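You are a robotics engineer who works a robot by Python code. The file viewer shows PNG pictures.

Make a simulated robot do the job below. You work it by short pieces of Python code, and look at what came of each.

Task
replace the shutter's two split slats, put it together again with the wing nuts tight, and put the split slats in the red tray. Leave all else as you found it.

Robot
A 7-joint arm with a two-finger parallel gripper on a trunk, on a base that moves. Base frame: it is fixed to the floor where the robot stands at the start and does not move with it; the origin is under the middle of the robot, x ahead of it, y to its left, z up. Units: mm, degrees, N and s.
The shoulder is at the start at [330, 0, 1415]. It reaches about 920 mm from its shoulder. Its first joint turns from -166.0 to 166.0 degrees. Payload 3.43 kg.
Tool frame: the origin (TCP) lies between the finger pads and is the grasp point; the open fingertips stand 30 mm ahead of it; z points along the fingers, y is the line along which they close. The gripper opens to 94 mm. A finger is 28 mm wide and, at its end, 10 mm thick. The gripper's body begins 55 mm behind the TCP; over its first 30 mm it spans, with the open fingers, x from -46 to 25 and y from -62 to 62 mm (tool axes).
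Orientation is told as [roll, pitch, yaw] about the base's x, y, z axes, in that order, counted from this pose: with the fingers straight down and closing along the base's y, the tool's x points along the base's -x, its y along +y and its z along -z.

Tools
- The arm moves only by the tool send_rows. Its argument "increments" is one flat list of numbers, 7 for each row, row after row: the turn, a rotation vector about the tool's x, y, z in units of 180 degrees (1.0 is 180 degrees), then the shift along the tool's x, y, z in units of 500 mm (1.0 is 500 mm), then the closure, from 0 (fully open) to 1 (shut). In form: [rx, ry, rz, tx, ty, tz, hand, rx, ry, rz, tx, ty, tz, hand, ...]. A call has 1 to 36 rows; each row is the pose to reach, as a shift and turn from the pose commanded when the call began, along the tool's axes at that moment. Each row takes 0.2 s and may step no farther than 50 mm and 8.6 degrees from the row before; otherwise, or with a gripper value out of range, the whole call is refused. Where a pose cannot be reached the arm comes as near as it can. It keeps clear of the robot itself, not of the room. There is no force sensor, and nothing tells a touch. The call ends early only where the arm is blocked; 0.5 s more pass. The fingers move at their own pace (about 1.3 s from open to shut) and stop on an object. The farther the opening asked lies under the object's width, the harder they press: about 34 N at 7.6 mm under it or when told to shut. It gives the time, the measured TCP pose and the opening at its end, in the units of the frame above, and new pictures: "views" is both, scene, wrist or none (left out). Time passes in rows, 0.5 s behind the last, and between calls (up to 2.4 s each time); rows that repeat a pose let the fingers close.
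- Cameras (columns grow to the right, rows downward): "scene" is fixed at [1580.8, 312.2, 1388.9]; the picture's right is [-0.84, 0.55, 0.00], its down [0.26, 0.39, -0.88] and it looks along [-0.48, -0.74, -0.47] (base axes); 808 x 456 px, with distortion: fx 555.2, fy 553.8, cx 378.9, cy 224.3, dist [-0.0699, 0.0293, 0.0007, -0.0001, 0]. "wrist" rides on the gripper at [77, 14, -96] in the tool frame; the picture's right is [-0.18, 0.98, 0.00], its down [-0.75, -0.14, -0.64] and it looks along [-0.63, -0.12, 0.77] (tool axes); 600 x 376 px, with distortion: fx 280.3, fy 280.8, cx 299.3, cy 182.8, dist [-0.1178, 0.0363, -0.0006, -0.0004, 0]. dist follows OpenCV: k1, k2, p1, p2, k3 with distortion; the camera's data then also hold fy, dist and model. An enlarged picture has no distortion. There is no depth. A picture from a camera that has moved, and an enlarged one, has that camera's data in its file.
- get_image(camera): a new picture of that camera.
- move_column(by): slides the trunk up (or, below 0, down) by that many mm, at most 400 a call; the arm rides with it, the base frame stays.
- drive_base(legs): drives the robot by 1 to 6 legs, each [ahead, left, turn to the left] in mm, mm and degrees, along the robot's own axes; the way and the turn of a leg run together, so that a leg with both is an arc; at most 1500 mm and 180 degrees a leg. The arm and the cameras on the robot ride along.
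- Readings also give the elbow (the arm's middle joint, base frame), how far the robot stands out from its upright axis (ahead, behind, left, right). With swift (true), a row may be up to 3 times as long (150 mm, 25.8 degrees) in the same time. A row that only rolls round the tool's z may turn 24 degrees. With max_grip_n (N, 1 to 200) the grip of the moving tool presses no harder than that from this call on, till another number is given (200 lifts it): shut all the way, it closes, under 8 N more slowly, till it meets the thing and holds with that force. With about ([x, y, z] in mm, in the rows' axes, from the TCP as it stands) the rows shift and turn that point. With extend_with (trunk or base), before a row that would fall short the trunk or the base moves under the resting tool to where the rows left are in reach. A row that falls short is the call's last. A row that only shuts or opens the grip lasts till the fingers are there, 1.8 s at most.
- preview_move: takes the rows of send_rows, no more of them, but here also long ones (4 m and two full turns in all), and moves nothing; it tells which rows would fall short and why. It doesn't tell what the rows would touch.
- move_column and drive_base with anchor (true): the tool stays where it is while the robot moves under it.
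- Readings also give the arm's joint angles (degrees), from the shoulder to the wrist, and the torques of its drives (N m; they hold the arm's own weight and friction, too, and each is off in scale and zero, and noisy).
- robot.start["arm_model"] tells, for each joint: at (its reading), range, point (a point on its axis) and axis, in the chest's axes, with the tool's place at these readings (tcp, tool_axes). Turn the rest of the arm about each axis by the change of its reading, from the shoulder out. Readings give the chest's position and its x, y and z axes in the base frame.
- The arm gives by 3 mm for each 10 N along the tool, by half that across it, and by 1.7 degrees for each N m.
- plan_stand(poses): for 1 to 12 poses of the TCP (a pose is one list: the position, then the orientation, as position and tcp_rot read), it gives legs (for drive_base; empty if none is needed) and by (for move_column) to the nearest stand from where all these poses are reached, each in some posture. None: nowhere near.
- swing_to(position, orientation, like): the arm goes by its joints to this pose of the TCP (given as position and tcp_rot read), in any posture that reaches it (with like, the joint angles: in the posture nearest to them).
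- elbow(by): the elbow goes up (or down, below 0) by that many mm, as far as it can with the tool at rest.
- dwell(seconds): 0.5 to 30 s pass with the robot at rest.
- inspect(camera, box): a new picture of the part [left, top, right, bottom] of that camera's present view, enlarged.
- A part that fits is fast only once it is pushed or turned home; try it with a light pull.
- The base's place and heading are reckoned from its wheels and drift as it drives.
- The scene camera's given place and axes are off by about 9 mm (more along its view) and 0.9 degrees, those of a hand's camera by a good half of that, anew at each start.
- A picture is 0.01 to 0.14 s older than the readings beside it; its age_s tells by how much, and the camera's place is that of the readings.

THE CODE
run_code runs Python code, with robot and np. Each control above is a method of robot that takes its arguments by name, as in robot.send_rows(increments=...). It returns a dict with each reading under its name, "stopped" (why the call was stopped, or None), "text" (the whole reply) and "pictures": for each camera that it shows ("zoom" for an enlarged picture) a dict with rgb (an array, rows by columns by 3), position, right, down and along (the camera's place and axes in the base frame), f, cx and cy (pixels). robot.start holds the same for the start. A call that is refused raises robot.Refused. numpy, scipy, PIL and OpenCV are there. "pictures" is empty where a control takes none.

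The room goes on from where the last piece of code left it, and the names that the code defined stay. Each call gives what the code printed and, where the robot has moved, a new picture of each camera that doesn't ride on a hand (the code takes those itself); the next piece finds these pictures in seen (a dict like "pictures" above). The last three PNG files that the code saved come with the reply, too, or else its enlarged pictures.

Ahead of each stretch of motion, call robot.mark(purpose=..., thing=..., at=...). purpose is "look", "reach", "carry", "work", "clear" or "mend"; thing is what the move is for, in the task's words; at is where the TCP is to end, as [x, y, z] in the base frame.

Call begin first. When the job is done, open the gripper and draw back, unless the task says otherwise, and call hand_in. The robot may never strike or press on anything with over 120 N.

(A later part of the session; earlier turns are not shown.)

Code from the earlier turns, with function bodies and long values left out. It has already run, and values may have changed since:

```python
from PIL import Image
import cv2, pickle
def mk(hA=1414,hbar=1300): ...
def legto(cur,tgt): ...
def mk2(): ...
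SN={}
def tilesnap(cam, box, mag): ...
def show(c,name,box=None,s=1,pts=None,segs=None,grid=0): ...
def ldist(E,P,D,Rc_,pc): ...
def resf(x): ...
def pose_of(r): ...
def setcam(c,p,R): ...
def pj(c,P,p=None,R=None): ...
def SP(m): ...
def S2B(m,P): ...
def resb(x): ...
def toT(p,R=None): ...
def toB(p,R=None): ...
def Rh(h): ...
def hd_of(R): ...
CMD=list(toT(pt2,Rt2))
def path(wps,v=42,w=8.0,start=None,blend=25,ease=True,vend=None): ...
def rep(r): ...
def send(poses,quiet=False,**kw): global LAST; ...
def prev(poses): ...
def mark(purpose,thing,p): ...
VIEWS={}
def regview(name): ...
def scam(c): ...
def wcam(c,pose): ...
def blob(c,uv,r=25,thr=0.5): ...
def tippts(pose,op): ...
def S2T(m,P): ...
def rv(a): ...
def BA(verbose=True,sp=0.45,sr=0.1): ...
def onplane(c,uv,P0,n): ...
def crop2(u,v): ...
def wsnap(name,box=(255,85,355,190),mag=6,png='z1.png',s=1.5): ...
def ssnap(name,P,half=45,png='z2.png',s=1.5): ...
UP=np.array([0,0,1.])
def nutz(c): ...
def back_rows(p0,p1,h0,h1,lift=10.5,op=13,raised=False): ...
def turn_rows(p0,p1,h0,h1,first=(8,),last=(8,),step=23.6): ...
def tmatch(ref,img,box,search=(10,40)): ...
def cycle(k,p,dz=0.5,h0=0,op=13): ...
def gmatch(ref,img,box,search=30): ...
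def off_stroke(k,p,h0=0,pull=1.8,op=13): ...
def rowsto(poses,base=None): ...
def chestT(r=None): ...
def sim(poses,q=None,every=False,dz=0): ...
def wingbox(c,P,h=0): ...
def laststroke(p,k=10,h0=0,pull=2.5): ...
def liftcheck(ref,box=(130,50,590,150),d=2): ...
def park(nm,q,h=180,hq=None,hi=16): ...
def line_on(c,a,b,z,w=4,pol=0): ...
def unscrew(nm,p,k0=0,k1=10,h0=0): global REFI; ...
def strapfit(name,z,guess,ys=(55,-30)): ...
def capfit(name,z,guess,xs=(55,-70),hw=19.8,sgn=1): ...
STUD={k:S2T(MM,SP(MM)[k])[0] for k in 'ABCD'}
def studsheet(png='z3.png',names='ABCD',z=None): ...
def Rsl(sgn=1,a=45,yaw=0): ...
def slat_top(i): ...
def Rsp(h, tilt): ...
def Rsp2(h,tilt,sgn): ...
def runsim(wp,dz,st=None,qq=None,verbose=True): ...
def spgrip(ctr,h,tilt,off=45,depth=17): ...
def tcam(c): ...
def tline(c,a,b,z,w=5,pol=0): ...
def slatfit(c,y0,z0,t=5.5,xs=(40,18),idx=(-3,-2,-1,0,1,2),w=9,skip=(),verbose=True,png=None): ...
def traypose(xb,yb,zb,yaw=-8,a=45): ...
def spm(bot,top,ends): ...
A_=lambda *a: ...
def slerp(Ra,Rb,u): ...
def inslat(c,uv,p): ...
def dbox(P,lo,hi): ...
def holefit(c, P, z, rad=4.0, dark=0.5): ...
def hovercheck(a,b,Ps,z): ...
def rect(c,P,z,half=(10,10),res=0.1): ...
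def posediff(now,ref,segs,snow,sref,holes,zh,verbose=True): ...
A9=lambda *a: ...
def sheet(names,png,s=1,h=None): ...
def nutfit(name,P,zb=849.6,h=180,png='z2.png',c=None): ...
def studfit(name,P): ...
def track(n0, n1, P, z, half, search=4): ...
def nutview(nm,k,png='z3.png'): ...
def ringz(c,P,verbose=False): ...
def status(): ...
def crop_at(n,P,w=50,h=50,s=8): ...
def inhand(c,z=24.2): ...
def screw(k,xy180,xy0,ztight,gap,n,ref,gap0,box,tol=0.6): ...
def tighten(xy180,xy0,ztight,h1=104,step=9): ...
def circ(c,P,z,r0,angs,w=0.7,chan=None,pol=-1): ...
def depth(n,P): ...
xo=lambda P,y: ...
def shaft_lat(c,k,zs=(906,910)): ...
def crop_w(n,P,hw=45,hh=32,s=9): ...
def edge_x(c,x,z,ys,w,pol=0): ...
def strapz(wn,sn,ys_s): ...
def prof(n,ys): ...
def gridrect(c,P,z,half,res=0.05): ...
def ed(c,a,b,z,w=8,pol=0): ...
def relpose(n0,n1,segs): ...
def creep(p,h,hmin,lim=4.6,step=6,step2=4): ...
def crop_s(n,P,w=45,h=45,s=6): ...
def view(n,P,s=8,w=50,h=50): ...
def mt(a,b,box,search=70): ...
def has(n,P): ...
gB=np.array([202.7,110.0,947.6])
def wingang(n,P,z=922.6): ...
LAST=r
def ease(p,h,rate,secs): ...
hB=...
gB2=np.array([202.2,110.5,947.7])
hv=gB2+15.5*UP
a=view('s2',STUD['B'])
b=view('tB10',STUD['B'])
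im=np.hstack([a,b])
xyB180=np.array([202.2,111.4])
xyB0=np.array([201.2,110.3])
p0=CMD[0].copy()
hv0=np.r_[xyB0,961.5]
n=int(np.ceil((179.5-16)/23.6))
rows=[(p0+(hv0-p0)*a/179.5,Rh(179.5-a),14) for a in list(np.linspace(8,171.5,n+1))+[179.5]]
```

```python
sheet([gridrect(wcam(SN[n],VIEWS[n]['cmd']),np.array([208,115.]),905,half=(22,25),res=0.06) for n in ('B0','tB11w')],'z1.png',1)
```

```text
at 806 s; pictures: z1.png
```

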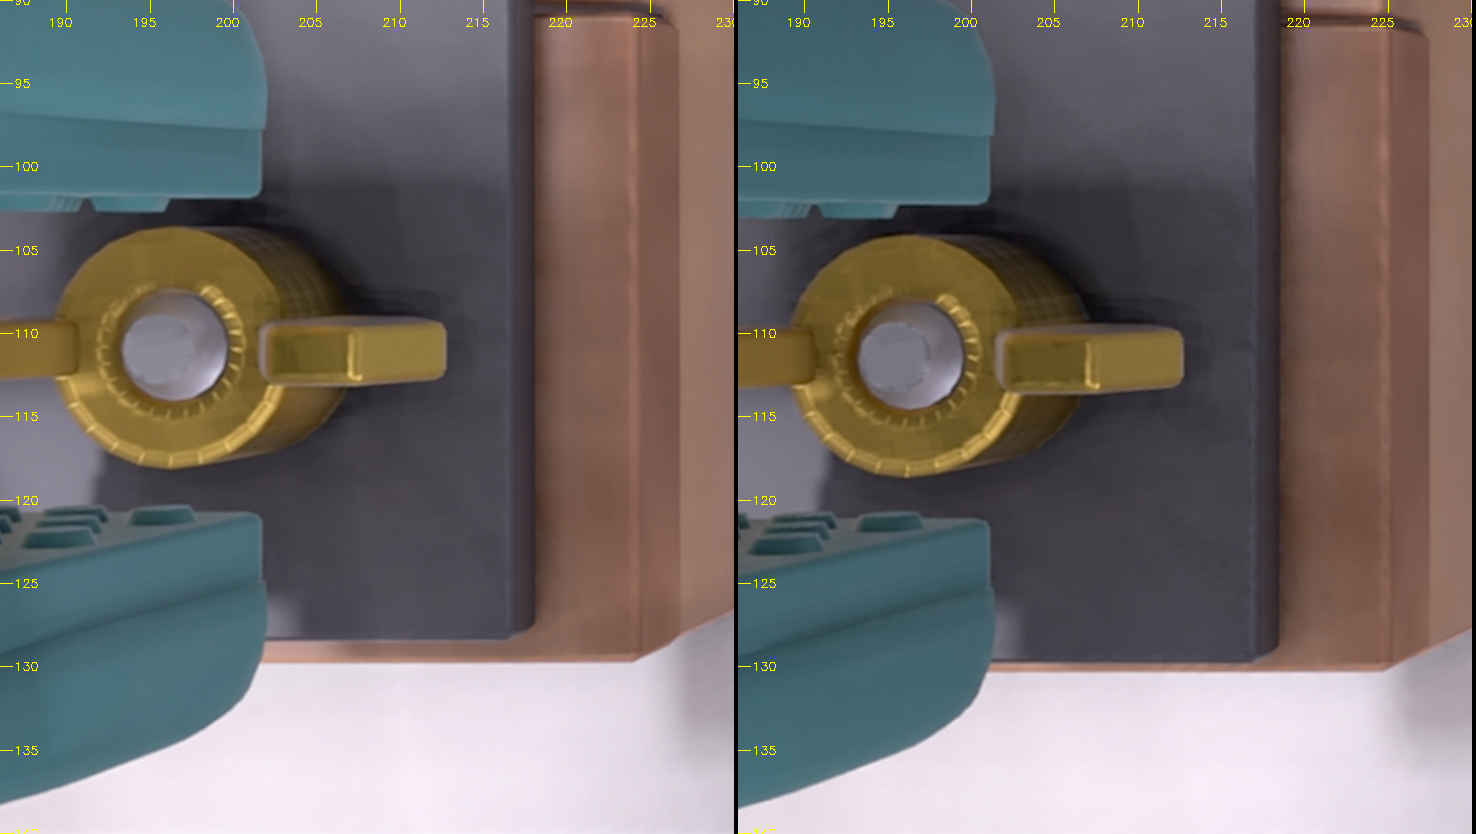

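```python
xyB0=np.array([201.8,110.7])
def runoff(k,xy0,xy180,z0,k0,k1,first_rows=()):
    # ends shut on the nut at h=180 after stroke k1
    for i in range(k0,k1):
        a=np.r_[xy0,z0+0.5*i]; b=np.r_[xy180,z0+0.5*(i+1)]; p0=CMD[0].copy(); mark('mend','wing nut',b)
        pre=list(first_rows) if (i==k0 and len(first_rows)) else [(p0,Rh(180),13)]+back_rows(p0,a,180,0)
        send(pre+[(a,Rh(0),0)]+turn_rows(a,b,0,180),quiet=True)
        cs=nutview('u',k,png='z3.png'); rz=ringz(cs,STUD[k]); e=toT(*pose_of(LAST))
        print('stroke %d ring %.2f open %.1f j7 %.2f err %s h %.1f'%(i+1,rz,LAST['opening'],LAST['joint torques'][-1],(e[0]-CMD[0]).round(1),hd_of(e[1])))
        if not 2.0<LAST['opening']<3.0: print('CHECK'); return i+1
    return k1
a=np.r_[xyB0,947.5]
kB=runoff('B',xyB0,xyB180,947.5,0,2,first_rows=[(a+7*UP,Rh(0),13),(a+2*UP,Rh(0),13),(a,Rh(0),13)])
wsnap('wB12',png='z1.png'); print(inhand(SN['wB12']))
```

```text
stroke 1 ring 908.67 open 2.4 j7 -0.03 err [-1.1 -1.8  2.7] h -179.9
stroke 2 ring 909.37 open 2.4 j7 0.05 err [-1.3 -0.6  2.5] h 179.8
13.7
at 815 s; pictures: scene, z3.png, z1.png
```

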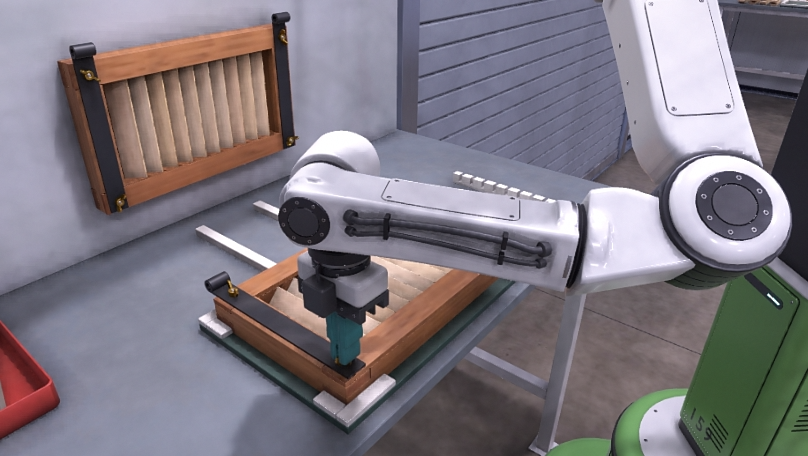

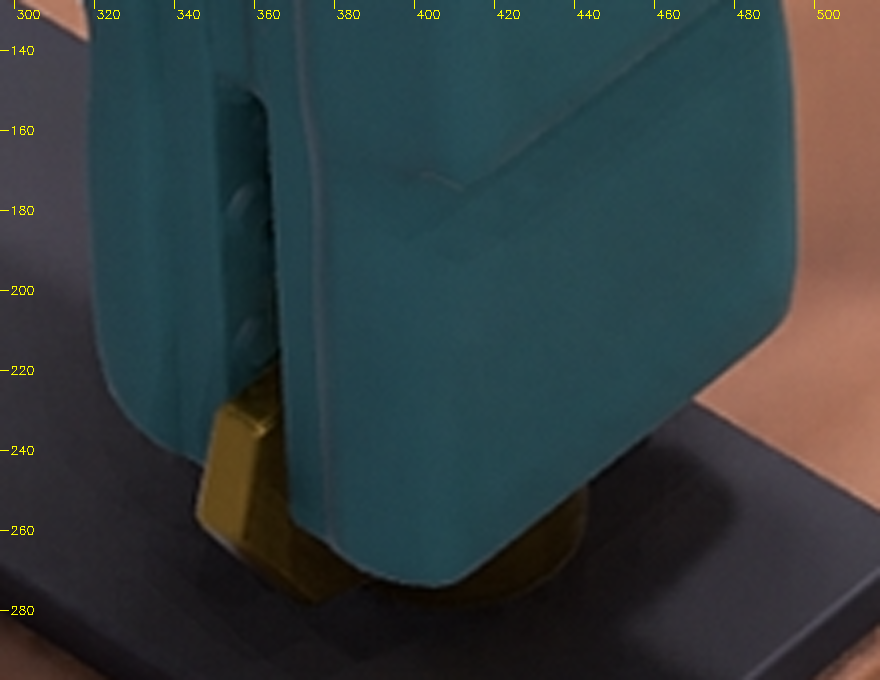

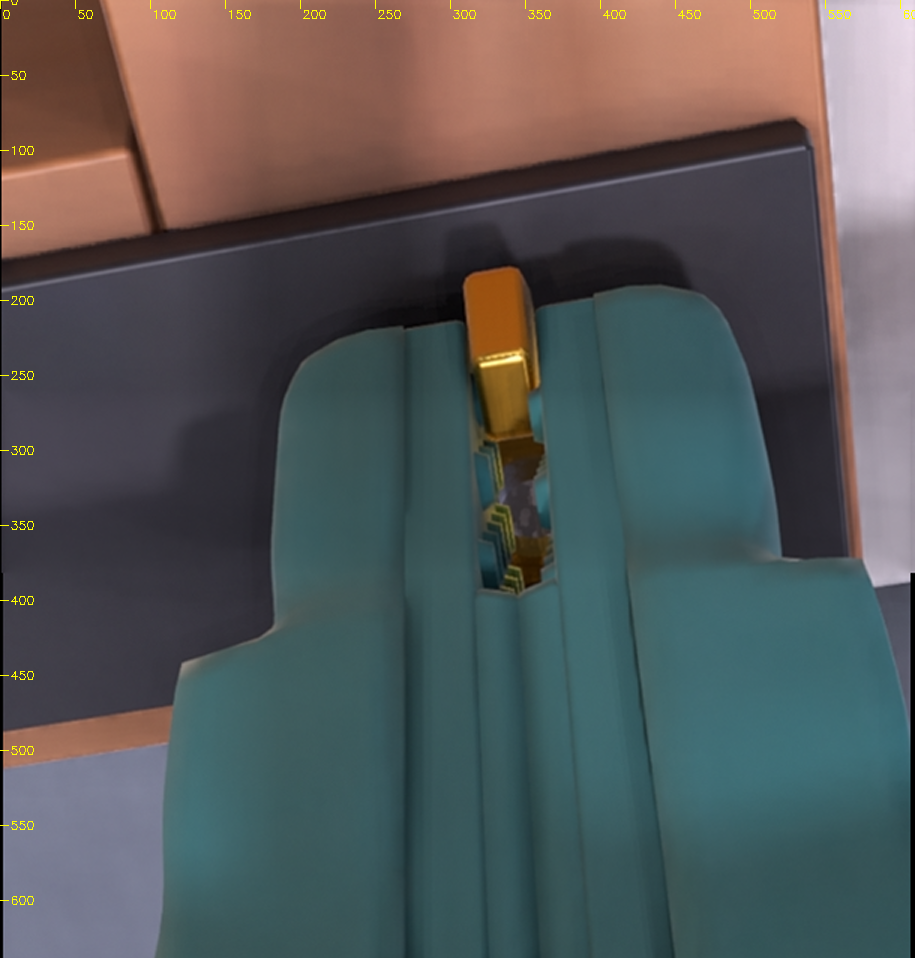

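```python
xyB180=np.array([202.0,111.0])
kB=runoff('B',xyB0,xyB180,947.6,kB,9)
wsnap('wB13',png='z1.png'); print(inhand(SN['wB13']))
```

```text
stroke 3 ring 909.40 open 2.4 j7 0.02 err [ 0.7 -0.9  1.8] h -179.7
stroke 4 ring 909.92 open 2.4 j7 0.05 err [1.  0.6 3.1] h -179.4
stroke 5 ring 910.00 open 2.4 j7 0.02 err [0.7 0.5 3.1] h -179.8
stroke 6 ring 911.32 open 2.4 j7 -0.04 err [-0.  -0.5  2.6] h 179.8
stroke 7 ring 911.65 open 2.4 j7 0.09 err [-0.1 -0.   2. ] h -179.8
stroke 8 ring 911.30 open 2.4 j7 -0.01 err [-0.1  0.1  1.4] h -179.9
stroke 9 ring 911.47 open 2.4 j7 0.09 err [0.  0.2 1.1] h -179.9
14.45
at 858 s; pictures: scene, z3.png, z1.png
```

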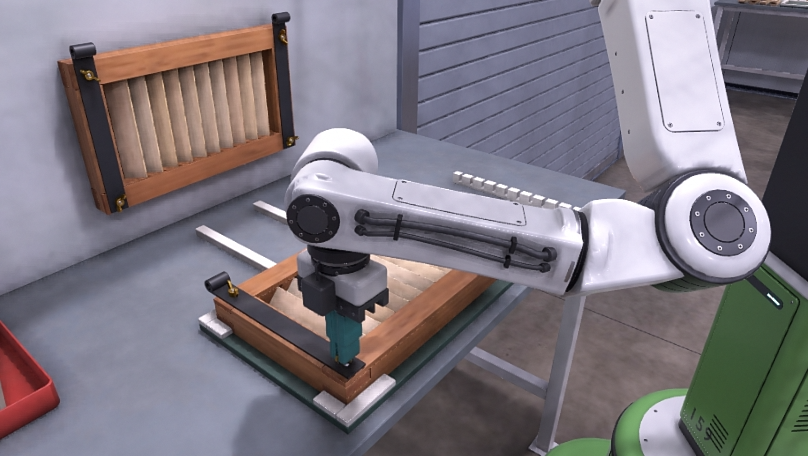

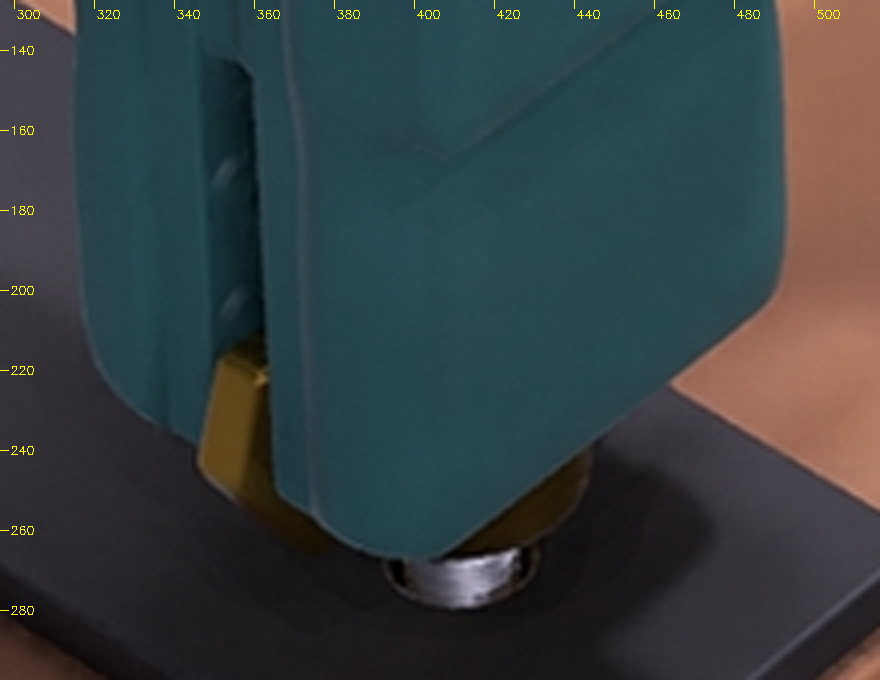

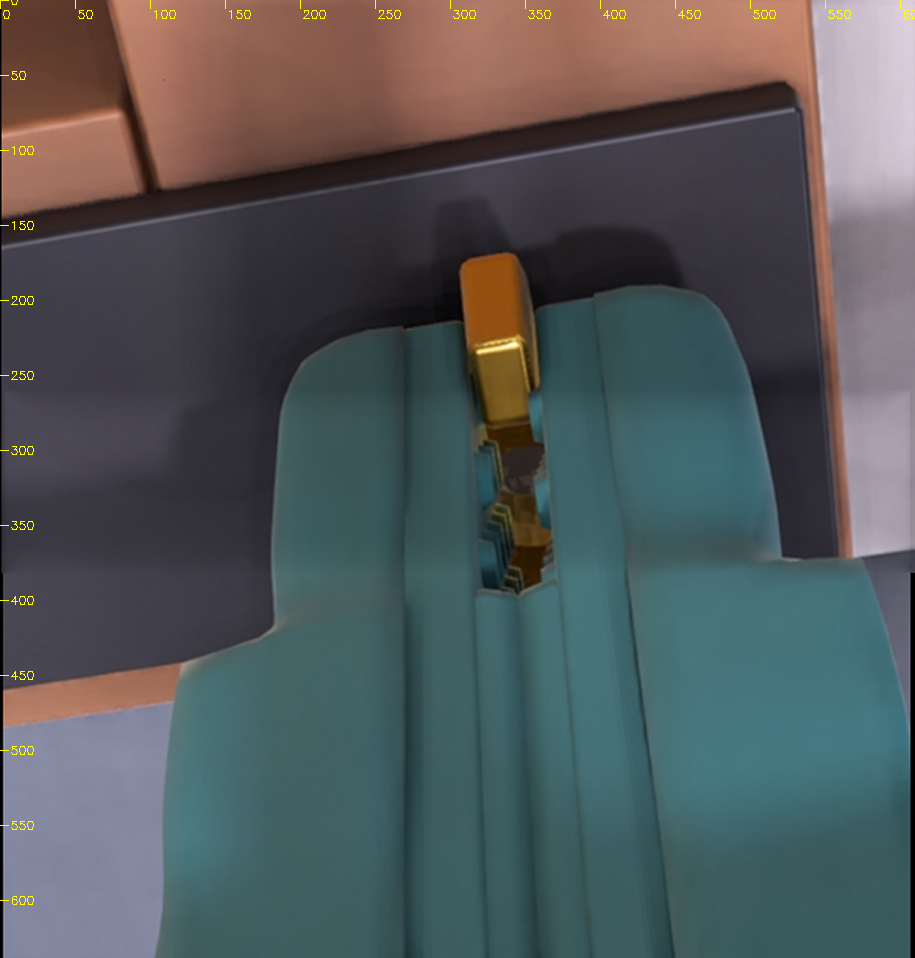

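```python
a=np.r_[xyB0,952.1]; b=np.r_[xyB180,952.7]; p0=CMD[0].copy()
tr=turn_rows(a,b,0,180,last=(23,))
rows=[(p0,Rh(180),13)]+back_rows(p0,a,180,0)+[(a,Rh(0),0)]+tr+[(b+0.5*UP,Rh(203),0),(b+1.2*UP,Rh(226),0),(b+2.2*UP,Rh(240),0),(b+3.6*UP,Rh(245),0)]
prev(rows)
mark('mend','wing nut',b+3.6*UP)
send(rows)
cs=nutview('uB10','B',png='z3.png'); print(ringz(cs,STUD['B'],True))
wsnap('wB14',png='z1.png'); print(inhand(SN['wB14']))
```

```text
26 rows: every row is in reach
t 865.0 cmd [202.  111.  956.3] h -115.0 err [-0.2  0.9  1. ] [ 0.1 -0.  -0.1] open 2.4 q [-106.0, 36.7, 98.0, 113.5, -37.5, -104.1, -117.5] tq [0.17, 7.96, -4.98, 4.18, -0.99, -0.03, 0.12] el [  34.  395. 1111.] chest z 1412.3 
[912.   918.05 918.   917.95 917.85 917.1 ]
917.9
14.55
at 865 s; pictures: scene, z3.png, z1.png
```

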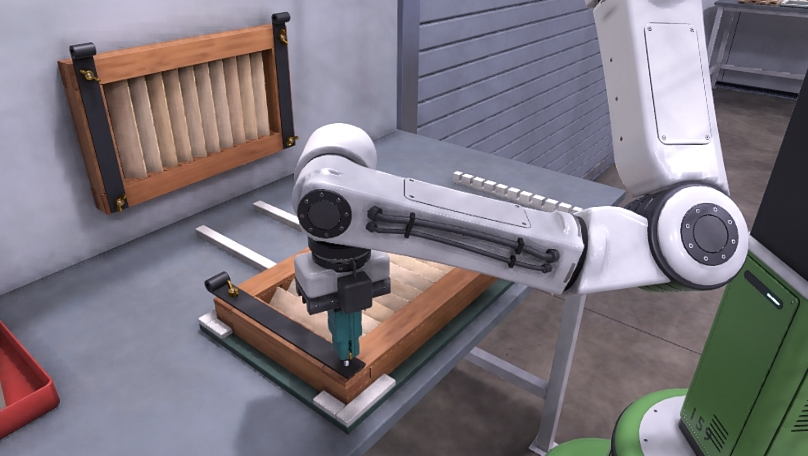

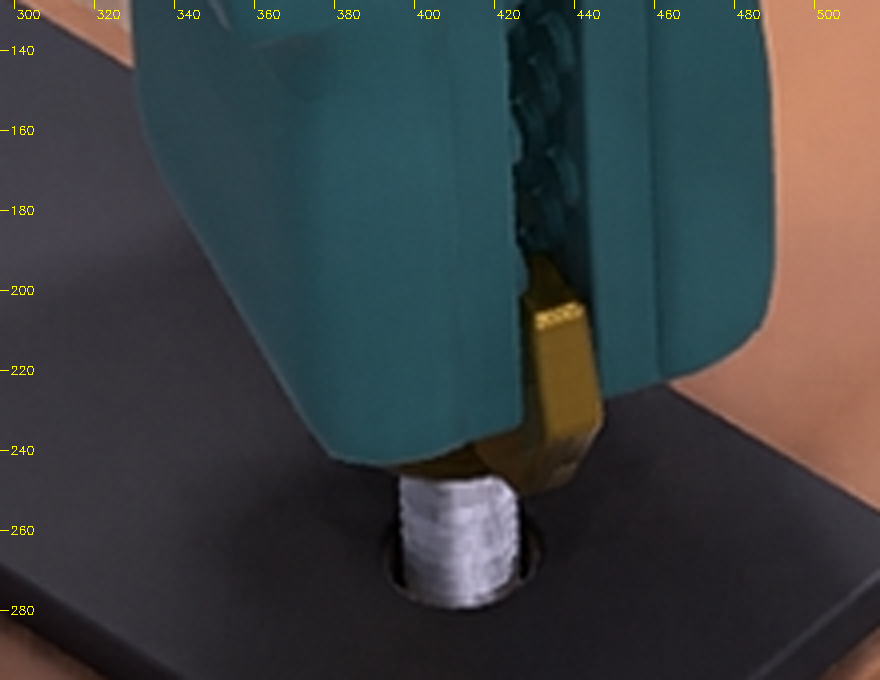

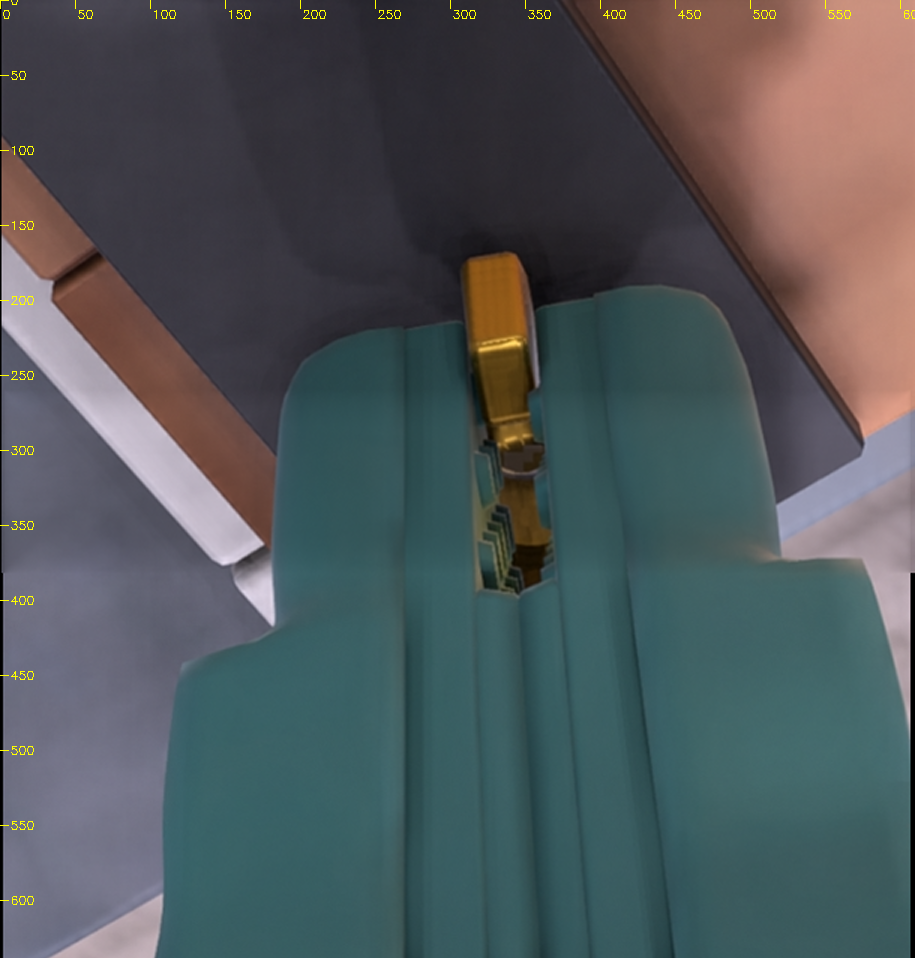

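```python
p0=CMD[0].copy(); hv=np.array([202.6,111.2,960.0])
rows=[(p0+2*UP,Rh(238),0),(np.r_[(p0[:2]+hv[:2])/2,960.0],Rh(230),0),(np.r_[(p0[:2]+hv[:2])/2,960.0],Rh(212),0),(np.r_[(p0[:2]+hv[:2])/2,960.0],Rh(194),0),(hv,Rh(186),0)]
mark('mend','wing nut',hv)
send(rows)
cs=nutview('uB11','B',png='z3.png'); print(ringz(cs,STUD['B'],True))
wsnap('wB15',box=(225,40,385,175),png=None); print(inhand(SN['wB15']))
sheet([gridrect(wcam(SN[n],VIEWS[n]['cmd']),np.array([198,115.]),906.9,half=(22,22),res=0.06) for n in ('tB10w','wB15')],'z1.png',1)
```

```text
t 866.5 cmd [202.6 111.2 960. ] h -174.0 err [-0.7  0.4  2.9] [ 0.1 -0.1 -0.2] open 2.4 q [-98.3, 51.7, 104.5, 111.9, -49.4, -92.9, -71.6] tq [-0.25, 10.63, -5.93, 2.57, -0.96, 0.01, 0.07] el [ 100.  424. 1176.] chest z 1412.5 
[921.4  921.25 921.15 921.   920.9  920.85]
921.07
14.6
at 867 s; pictures: scene, z3.png, z1.png
```

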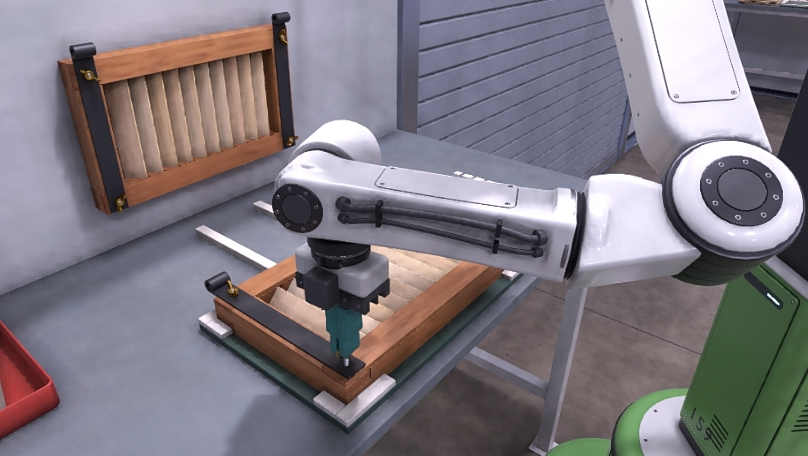

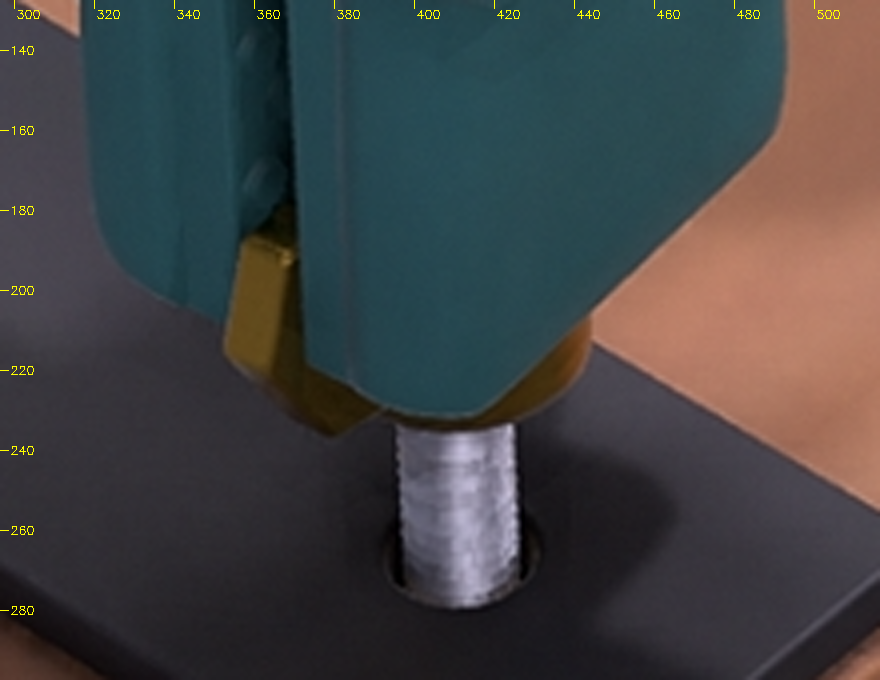

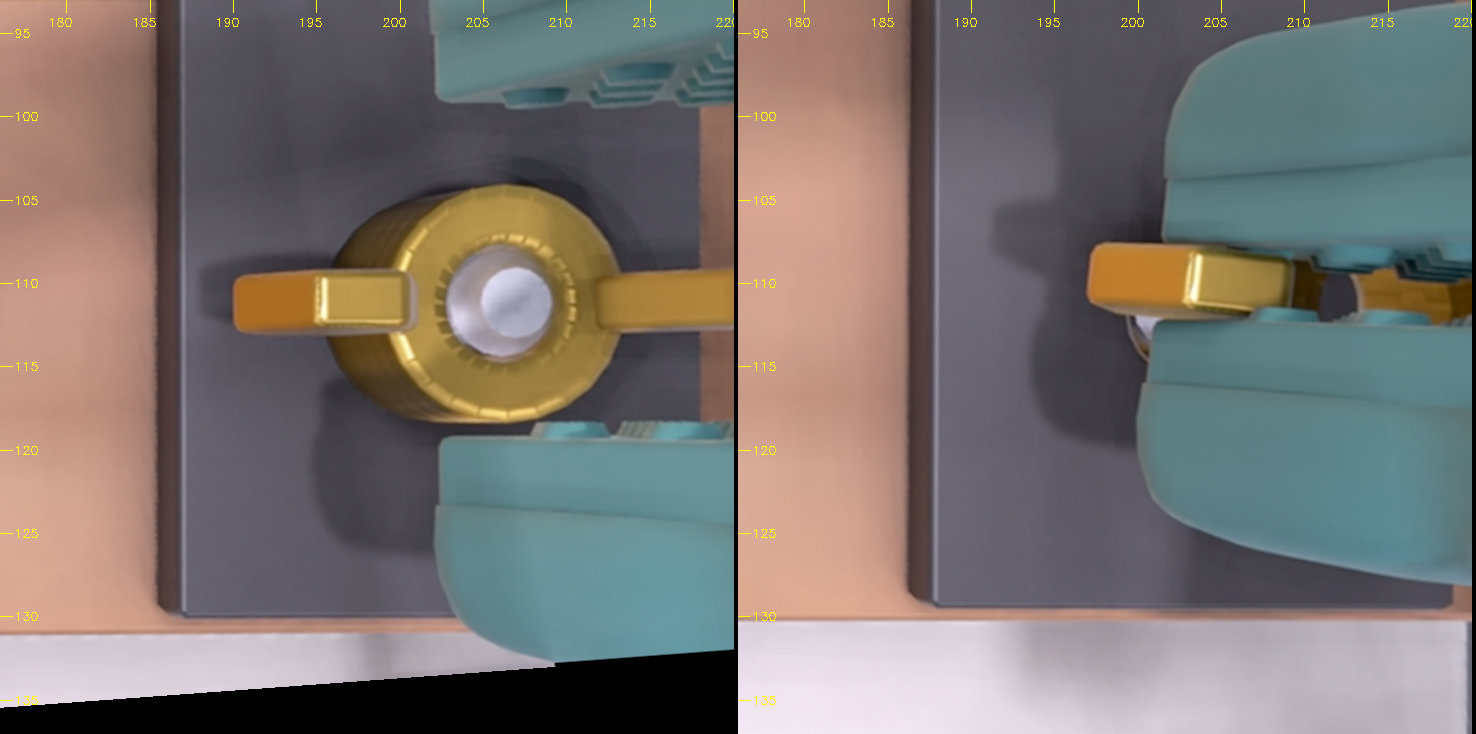

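```python
t=np.array([202.9,111.2,951.6])
mark('mend','wing nut',t)
send([(np.r_[t[:2],957.5],Rh(186),0),(np.r_[t[:2],955.0],Rh(186),0),(np.r_[t[:2],953.0],Rh(186),0),(t,Rh(186),0)])
cs=nutview('uB12','B',png='z2.png'); print(ringz(cs,STUD['B'],True))
e=toT(*pose_of(LAST))
if e[0][2]-t[2]<4.5:
    b=np.array([201.3,110.7,951.2]); mark('work','wing nut',b)
    send(turn_rows(t,b,186,0,first=(4,8,14))); status()
    cs=nutview('uB13','B',png='z3.png'); print(ringz(cs,STUD['B'],True))
    wsnap('wB16',png='z1.png'); print(inhand(SN['wB16']))
```

```text
t 867.6 cmd [202.9 111.2 951.6] h -174.0 err [-0.5 -0.2  3.2] [0.1 0.  0. ] open 2.4 q [-98.4, 51.2, 105.1, 110.9, -48.8, -92.1, -71.2] tq [0.28, 10.46, -4.68, 2.37, -0.71, 0.3, 0.06] el [  97.  427. 1173.] chest z 1412.6 
[912.8  913.1  913.   913.   913.05 913.05]
913.02
t 870.2 cmd [201.3 110.7 951.2] h 0.0 err [-0.8  0.5  3.2] [ 0.3 -0.1 -0.3] open 2.4 q [-76.3, 84.2, 128.3, 109.0, -69.1, -56.9, 91.1] tq [1.58, 14.5, -5.05, 0.19, -0.81, 0.69, 0.02] el [ 225.  378. 1350.] chest z 1411.8 
h cmd 0.0 lag -0.3 open 2.4 j7 0.02 err [-0.8  0.5  3.2] q7 91.1
[913.1  912.9  912.75 912.75 912.7  912.55]
912.75
14.5
at 870 s; pictures: scene, z2.png, z3.png, z1.png
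```

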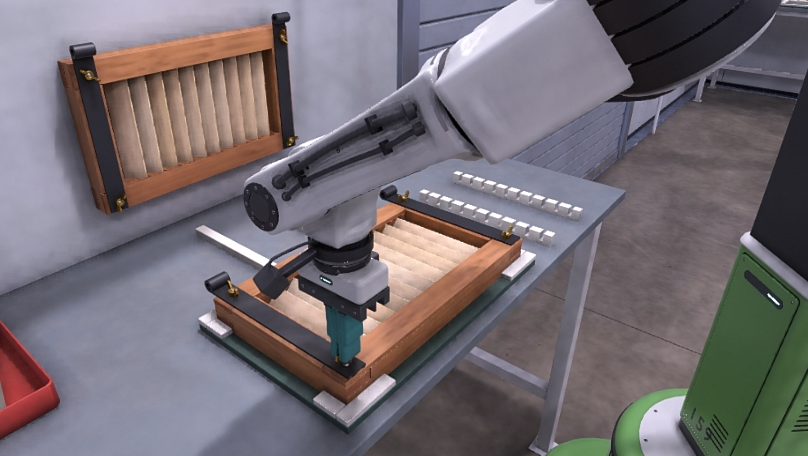

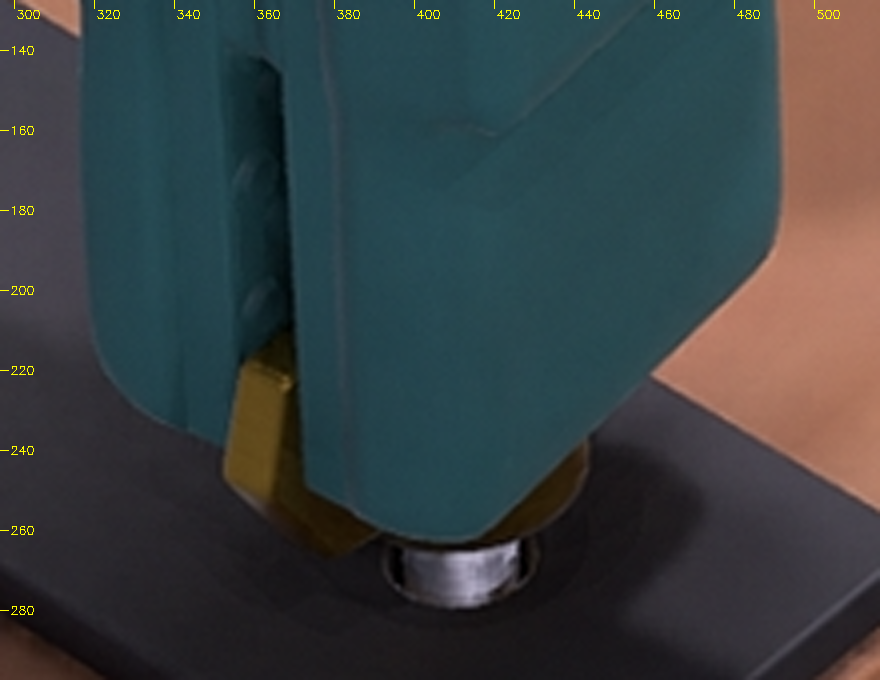

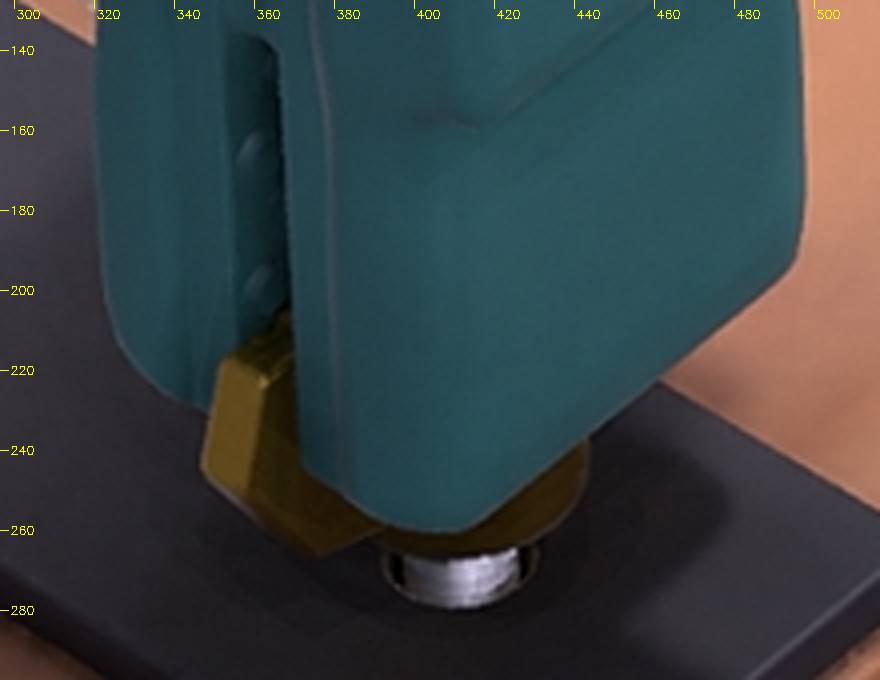

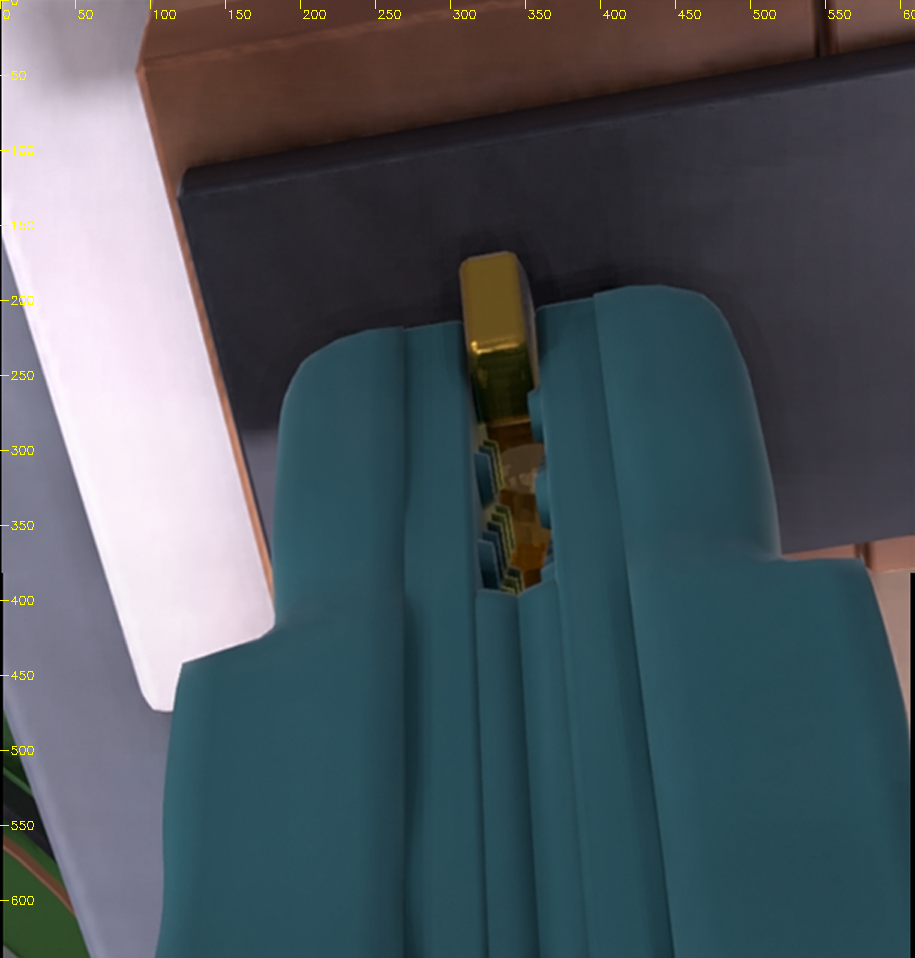

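```python
boxB=(344,212,368,254)
xyB180=np.array([202.2,111.1]); xyB0=np.array([201.7,110.7])
gapB=screw('B',xyB180,xyB0,947.4,5.0,8,'uB13',5.0,boxB)
wsnap('wB17',png='z1.png'); print(inhand(SN['wB17']))
```

```text
gap 4.5 seen 4.54 (0.81) open 2.4 j7 0.16 err [0.1 0.4 1.5] h -0.4
gap 4.0 seen 3.95 (0.81) open 2.4 j7 0.14 err [0.1 0.5 2.2] h -0.2
gap 3.5 seen 3.56 (0.86) open 2.4 j7 0.02 err [-0.4  0.5  1.3] h -0.3
gap 3.0 seen 3.10 (0.87) open 2.4 j7 0.08 err [-0.4  0.5  1.8] h -0.2
gap 2.5 seen 2.64 (0.89) open 2.4 j7 0.11 err [-0.6  0.2  2. ] h -0.2
gap 2.0 seen 2.11 (0.88) open 2.4 j7 0.15 err [-0.2 -0.   1.2] h -0.2
gap 1.5 seen 1.39 (0.78) open 2.4 j7 0.08 err [0.6 0.1 3.3] h -0.2
gap 1.0 seen 1.13 (0.90) open 2.4 j7 0.06 err [-0.3  0.5  2.4] h -0.2
13.8
at 918 s; pictures: scene, z3.png, z1.png
```

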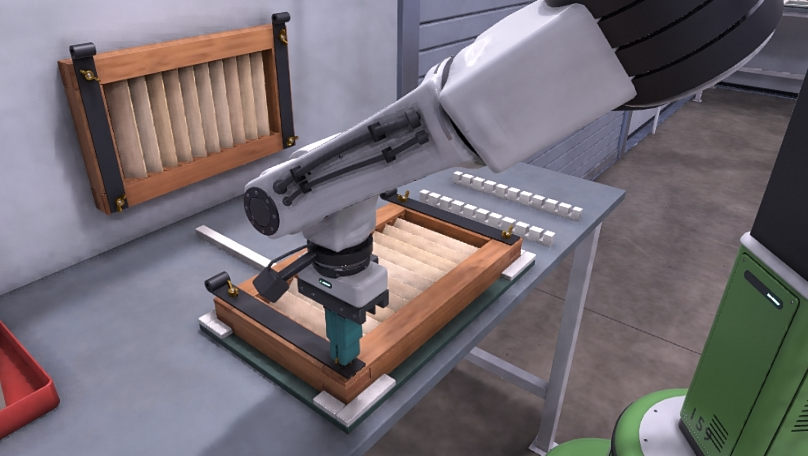

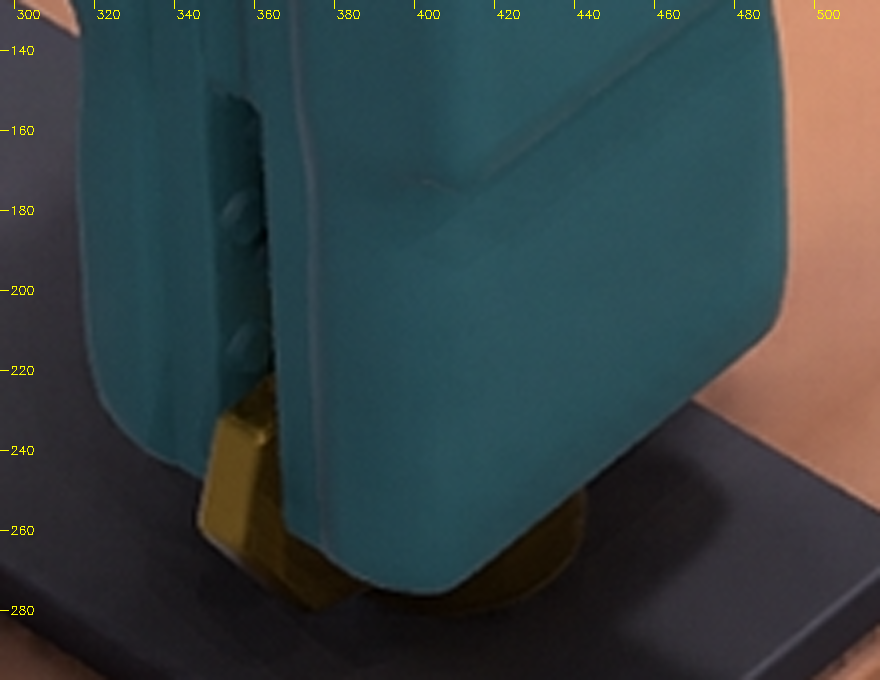

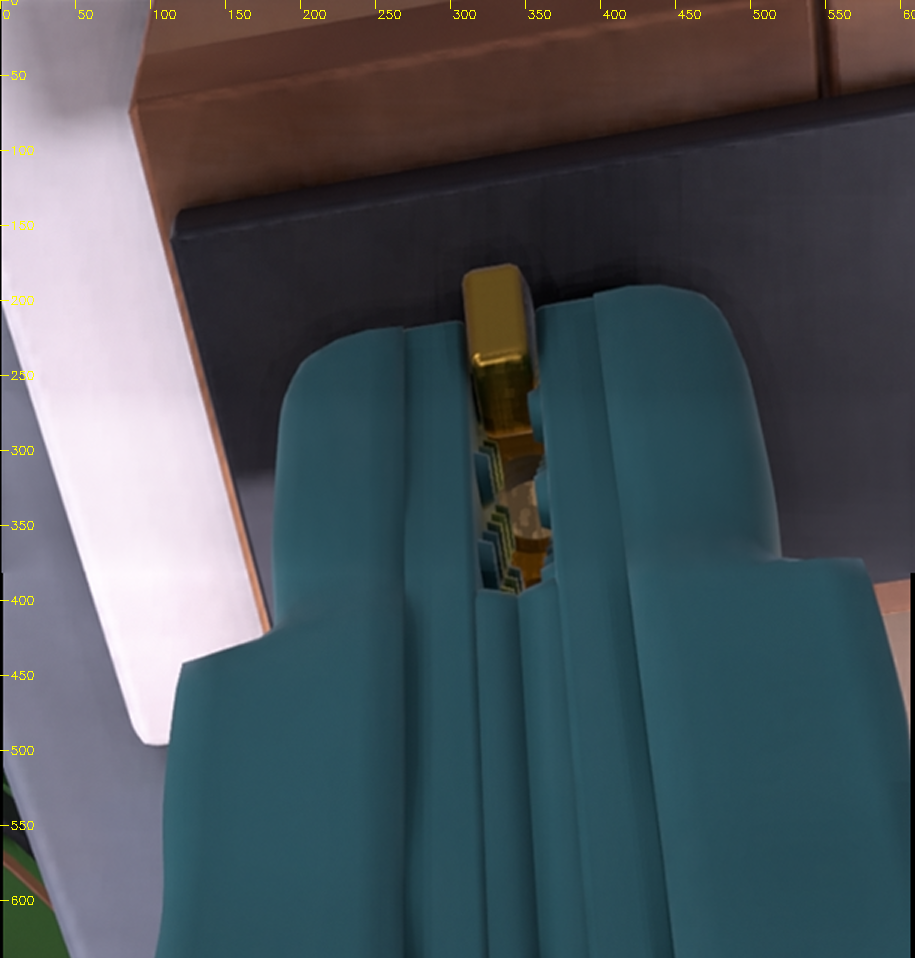

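```python
a=np.r_[xyB180,947.9]; e=np.r_[xyB0,947.4]; p0=CMD[0].copy()
rows=[(p0,Rh(0),13)]+back_rows(p0,a,0,180)+[(a,Rh(180),0)]+turn_rows(a,e,180,2,last=(8,5,4))
prev(rows+[(e,Rh(-3),0),(e,Rh(-8),0)])
mark('work','wing nut',e)
send(rows,quiet=True); status()
wsnap('wB18',png='z1.png'); print(LAST['text'])
```

```text
26 rows: every row is in reach
h cmd 2.0 lag 0.0 open 2.4 j7 0.21 err [0.6 0.7 2.2] q7 89.2
clock: 924.1
position: [1327.8, -149.2, 949.6]
tcp_rot: [-0.2, -0.1, -162.3]
opening: 2.4
joint angles: [-76.2, 83.6, 128.5, 108.2, -68.9, -56.7, 89.2]
joint torques: [1.4, 15.01, -5.18, 1.69, -1.16, 0.62, 0.21]
elbow: [1277.7, 111.8, 1345.7]
joints allow a turn about the tool's z of: [0.0, -320.0]
trunk travel left (down, up): [-608.0, 2.0]
robot x, y, heading: [715.9, 58.7, -32.3]
stands out: [729.0, 450.0, 421.0, 331.0]
chest position: [993.4, -119.6, 1413.3]
chest axes: [[0.8443, -0.5359, -0.0001], [0.5359, 0.8443, -0.0002], [0.0002, 0.0001, 1.0]]
at 924 s; pictures: scene, z1.png
```

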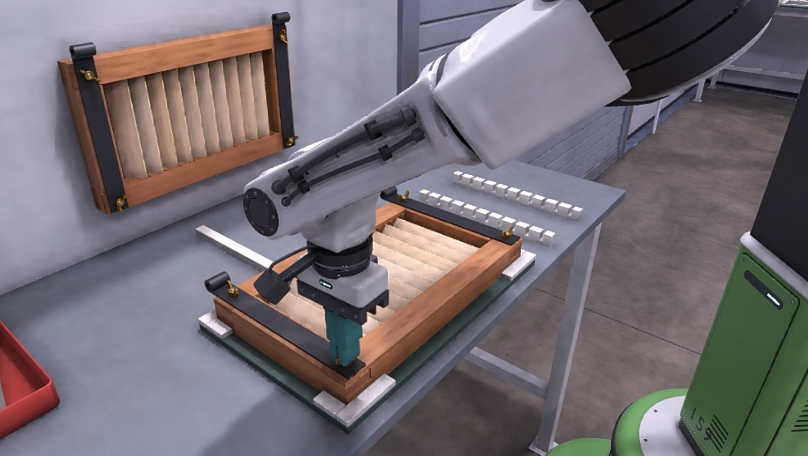

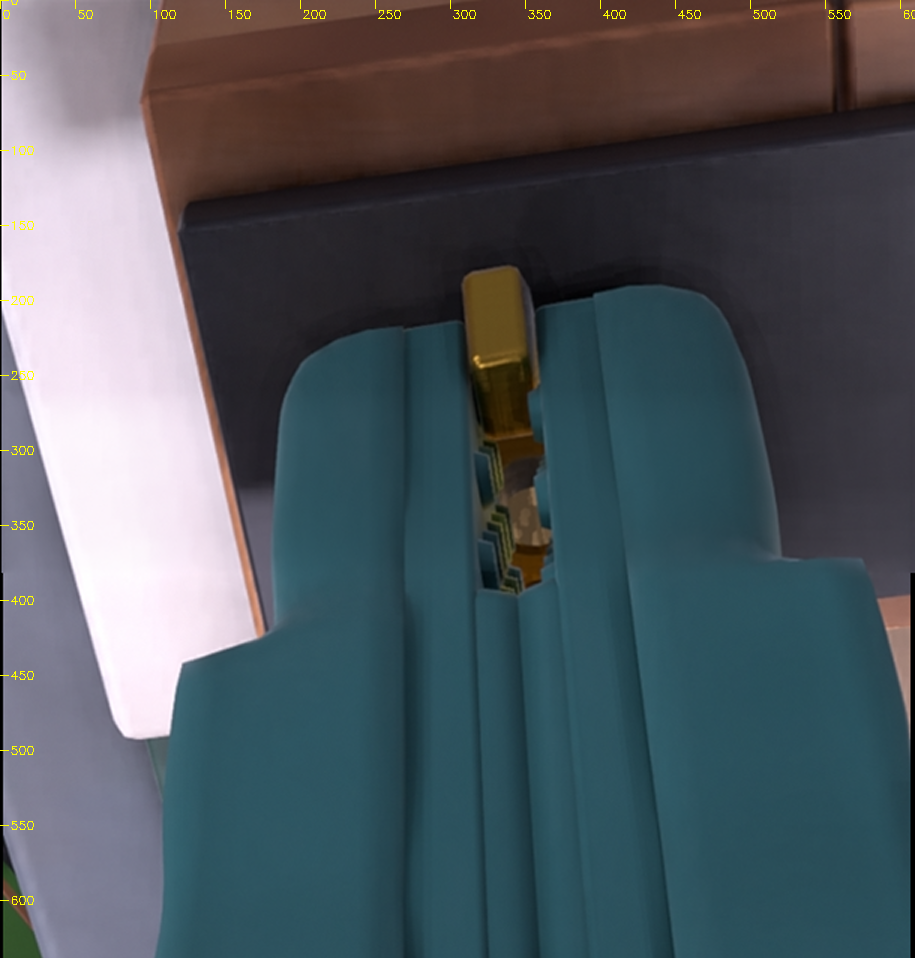

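```python
eB=CMD[0].copy()
mark('work','wing nut',eB)
send([(eB,Rh(-3),0),(eB,Rh(-8),0)],quiet=True); status()
wsnap('wB19',png='z1.png');
```

```text
h cmd -8.0 lag 0.3 open 2.4 j7 0.30 err [0.7 0.6 2.2] q7 99.4
at 925 s; pictures: scene, z1.png
```

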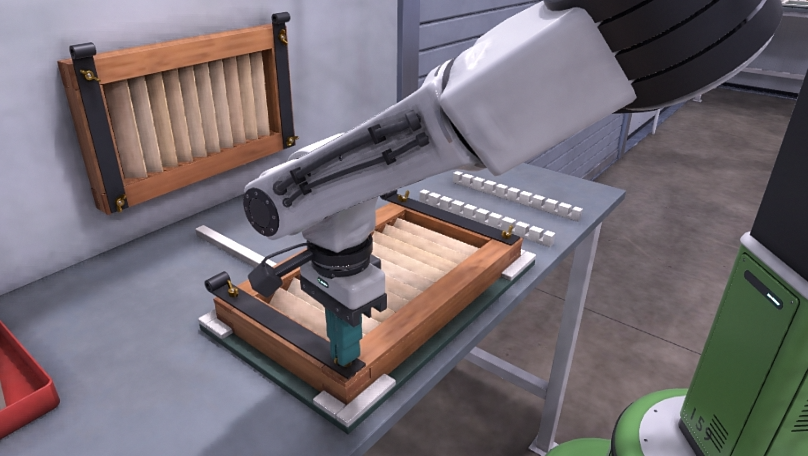

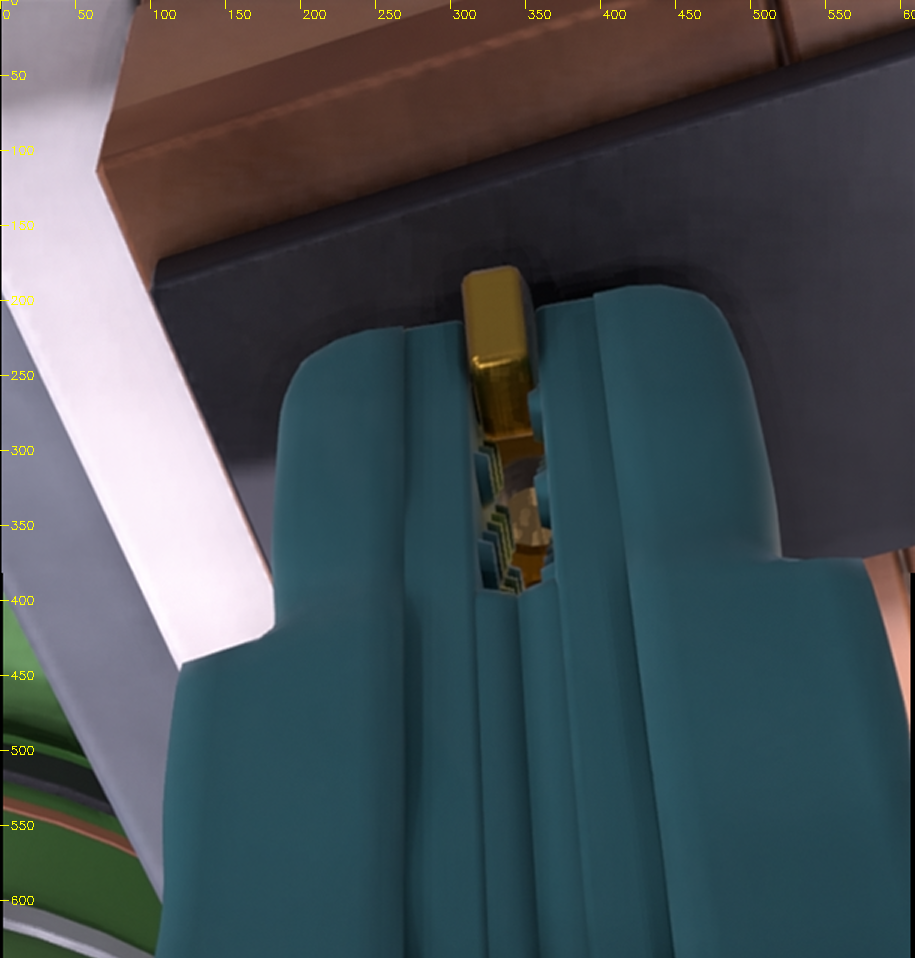

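```python
def strapoff(n,k):
    c=wcam(SN[n],VIEWS[n]['cmd']); P=holefit(c,STUD[k],915,rad=6.5)[0]; v=c['position'][:2]-P; a0=np.arctan2(v[1],v[0])
    rg=circ(c,P,915.65,6.75,a0+np.radians(np.r_[np.arange(92,152,2),np.arange(200,268,2)]),w=0.7,chan=1)[0]
    st=circ(c,P,916.8,2.0,a0+np.radians(np.arange(0,360,6)),w=0.6)[0]
    Q=st[:2]; im=rect(c,Q,906.9,half=(20,22),res=0.05); im=(255*(im/255.)**0.55).astype(np.uint8)
    for x in (-15.65,15.65): u=int(round((x+20)/0.05)); [cv2.line(im,(u,y),(u,y+12),(0,255,0),1) for y in range(0,880,40)]
    if k in 'BD': v_=int((17.7+22)/0.05); [cv2.line(im,(x,v_),(x+12,v_),(0,255,0),1) for x in range(0,800,40)]
    cv2.putText(im,n,(10,20),0,0.7,(255,255,0),2)
    return im
sheet([strapoff(*a) for a in (('D0','D'),('tD2w','D'),('tC2w','C'))],'z1.png',0.8)
sheet([strapoff(*a) for a in (('B0','B'),('tB2w','B'),('tB11w','B'))],'z2.png',0.8)
sheet([strapoff(*a) for a in (('A0','A'),('tA2w','A'),('tB10w','B'))],'z3.png',0.8)
```

```text
at 925 s; pictures: z1.png, z2.png, z3.png
```

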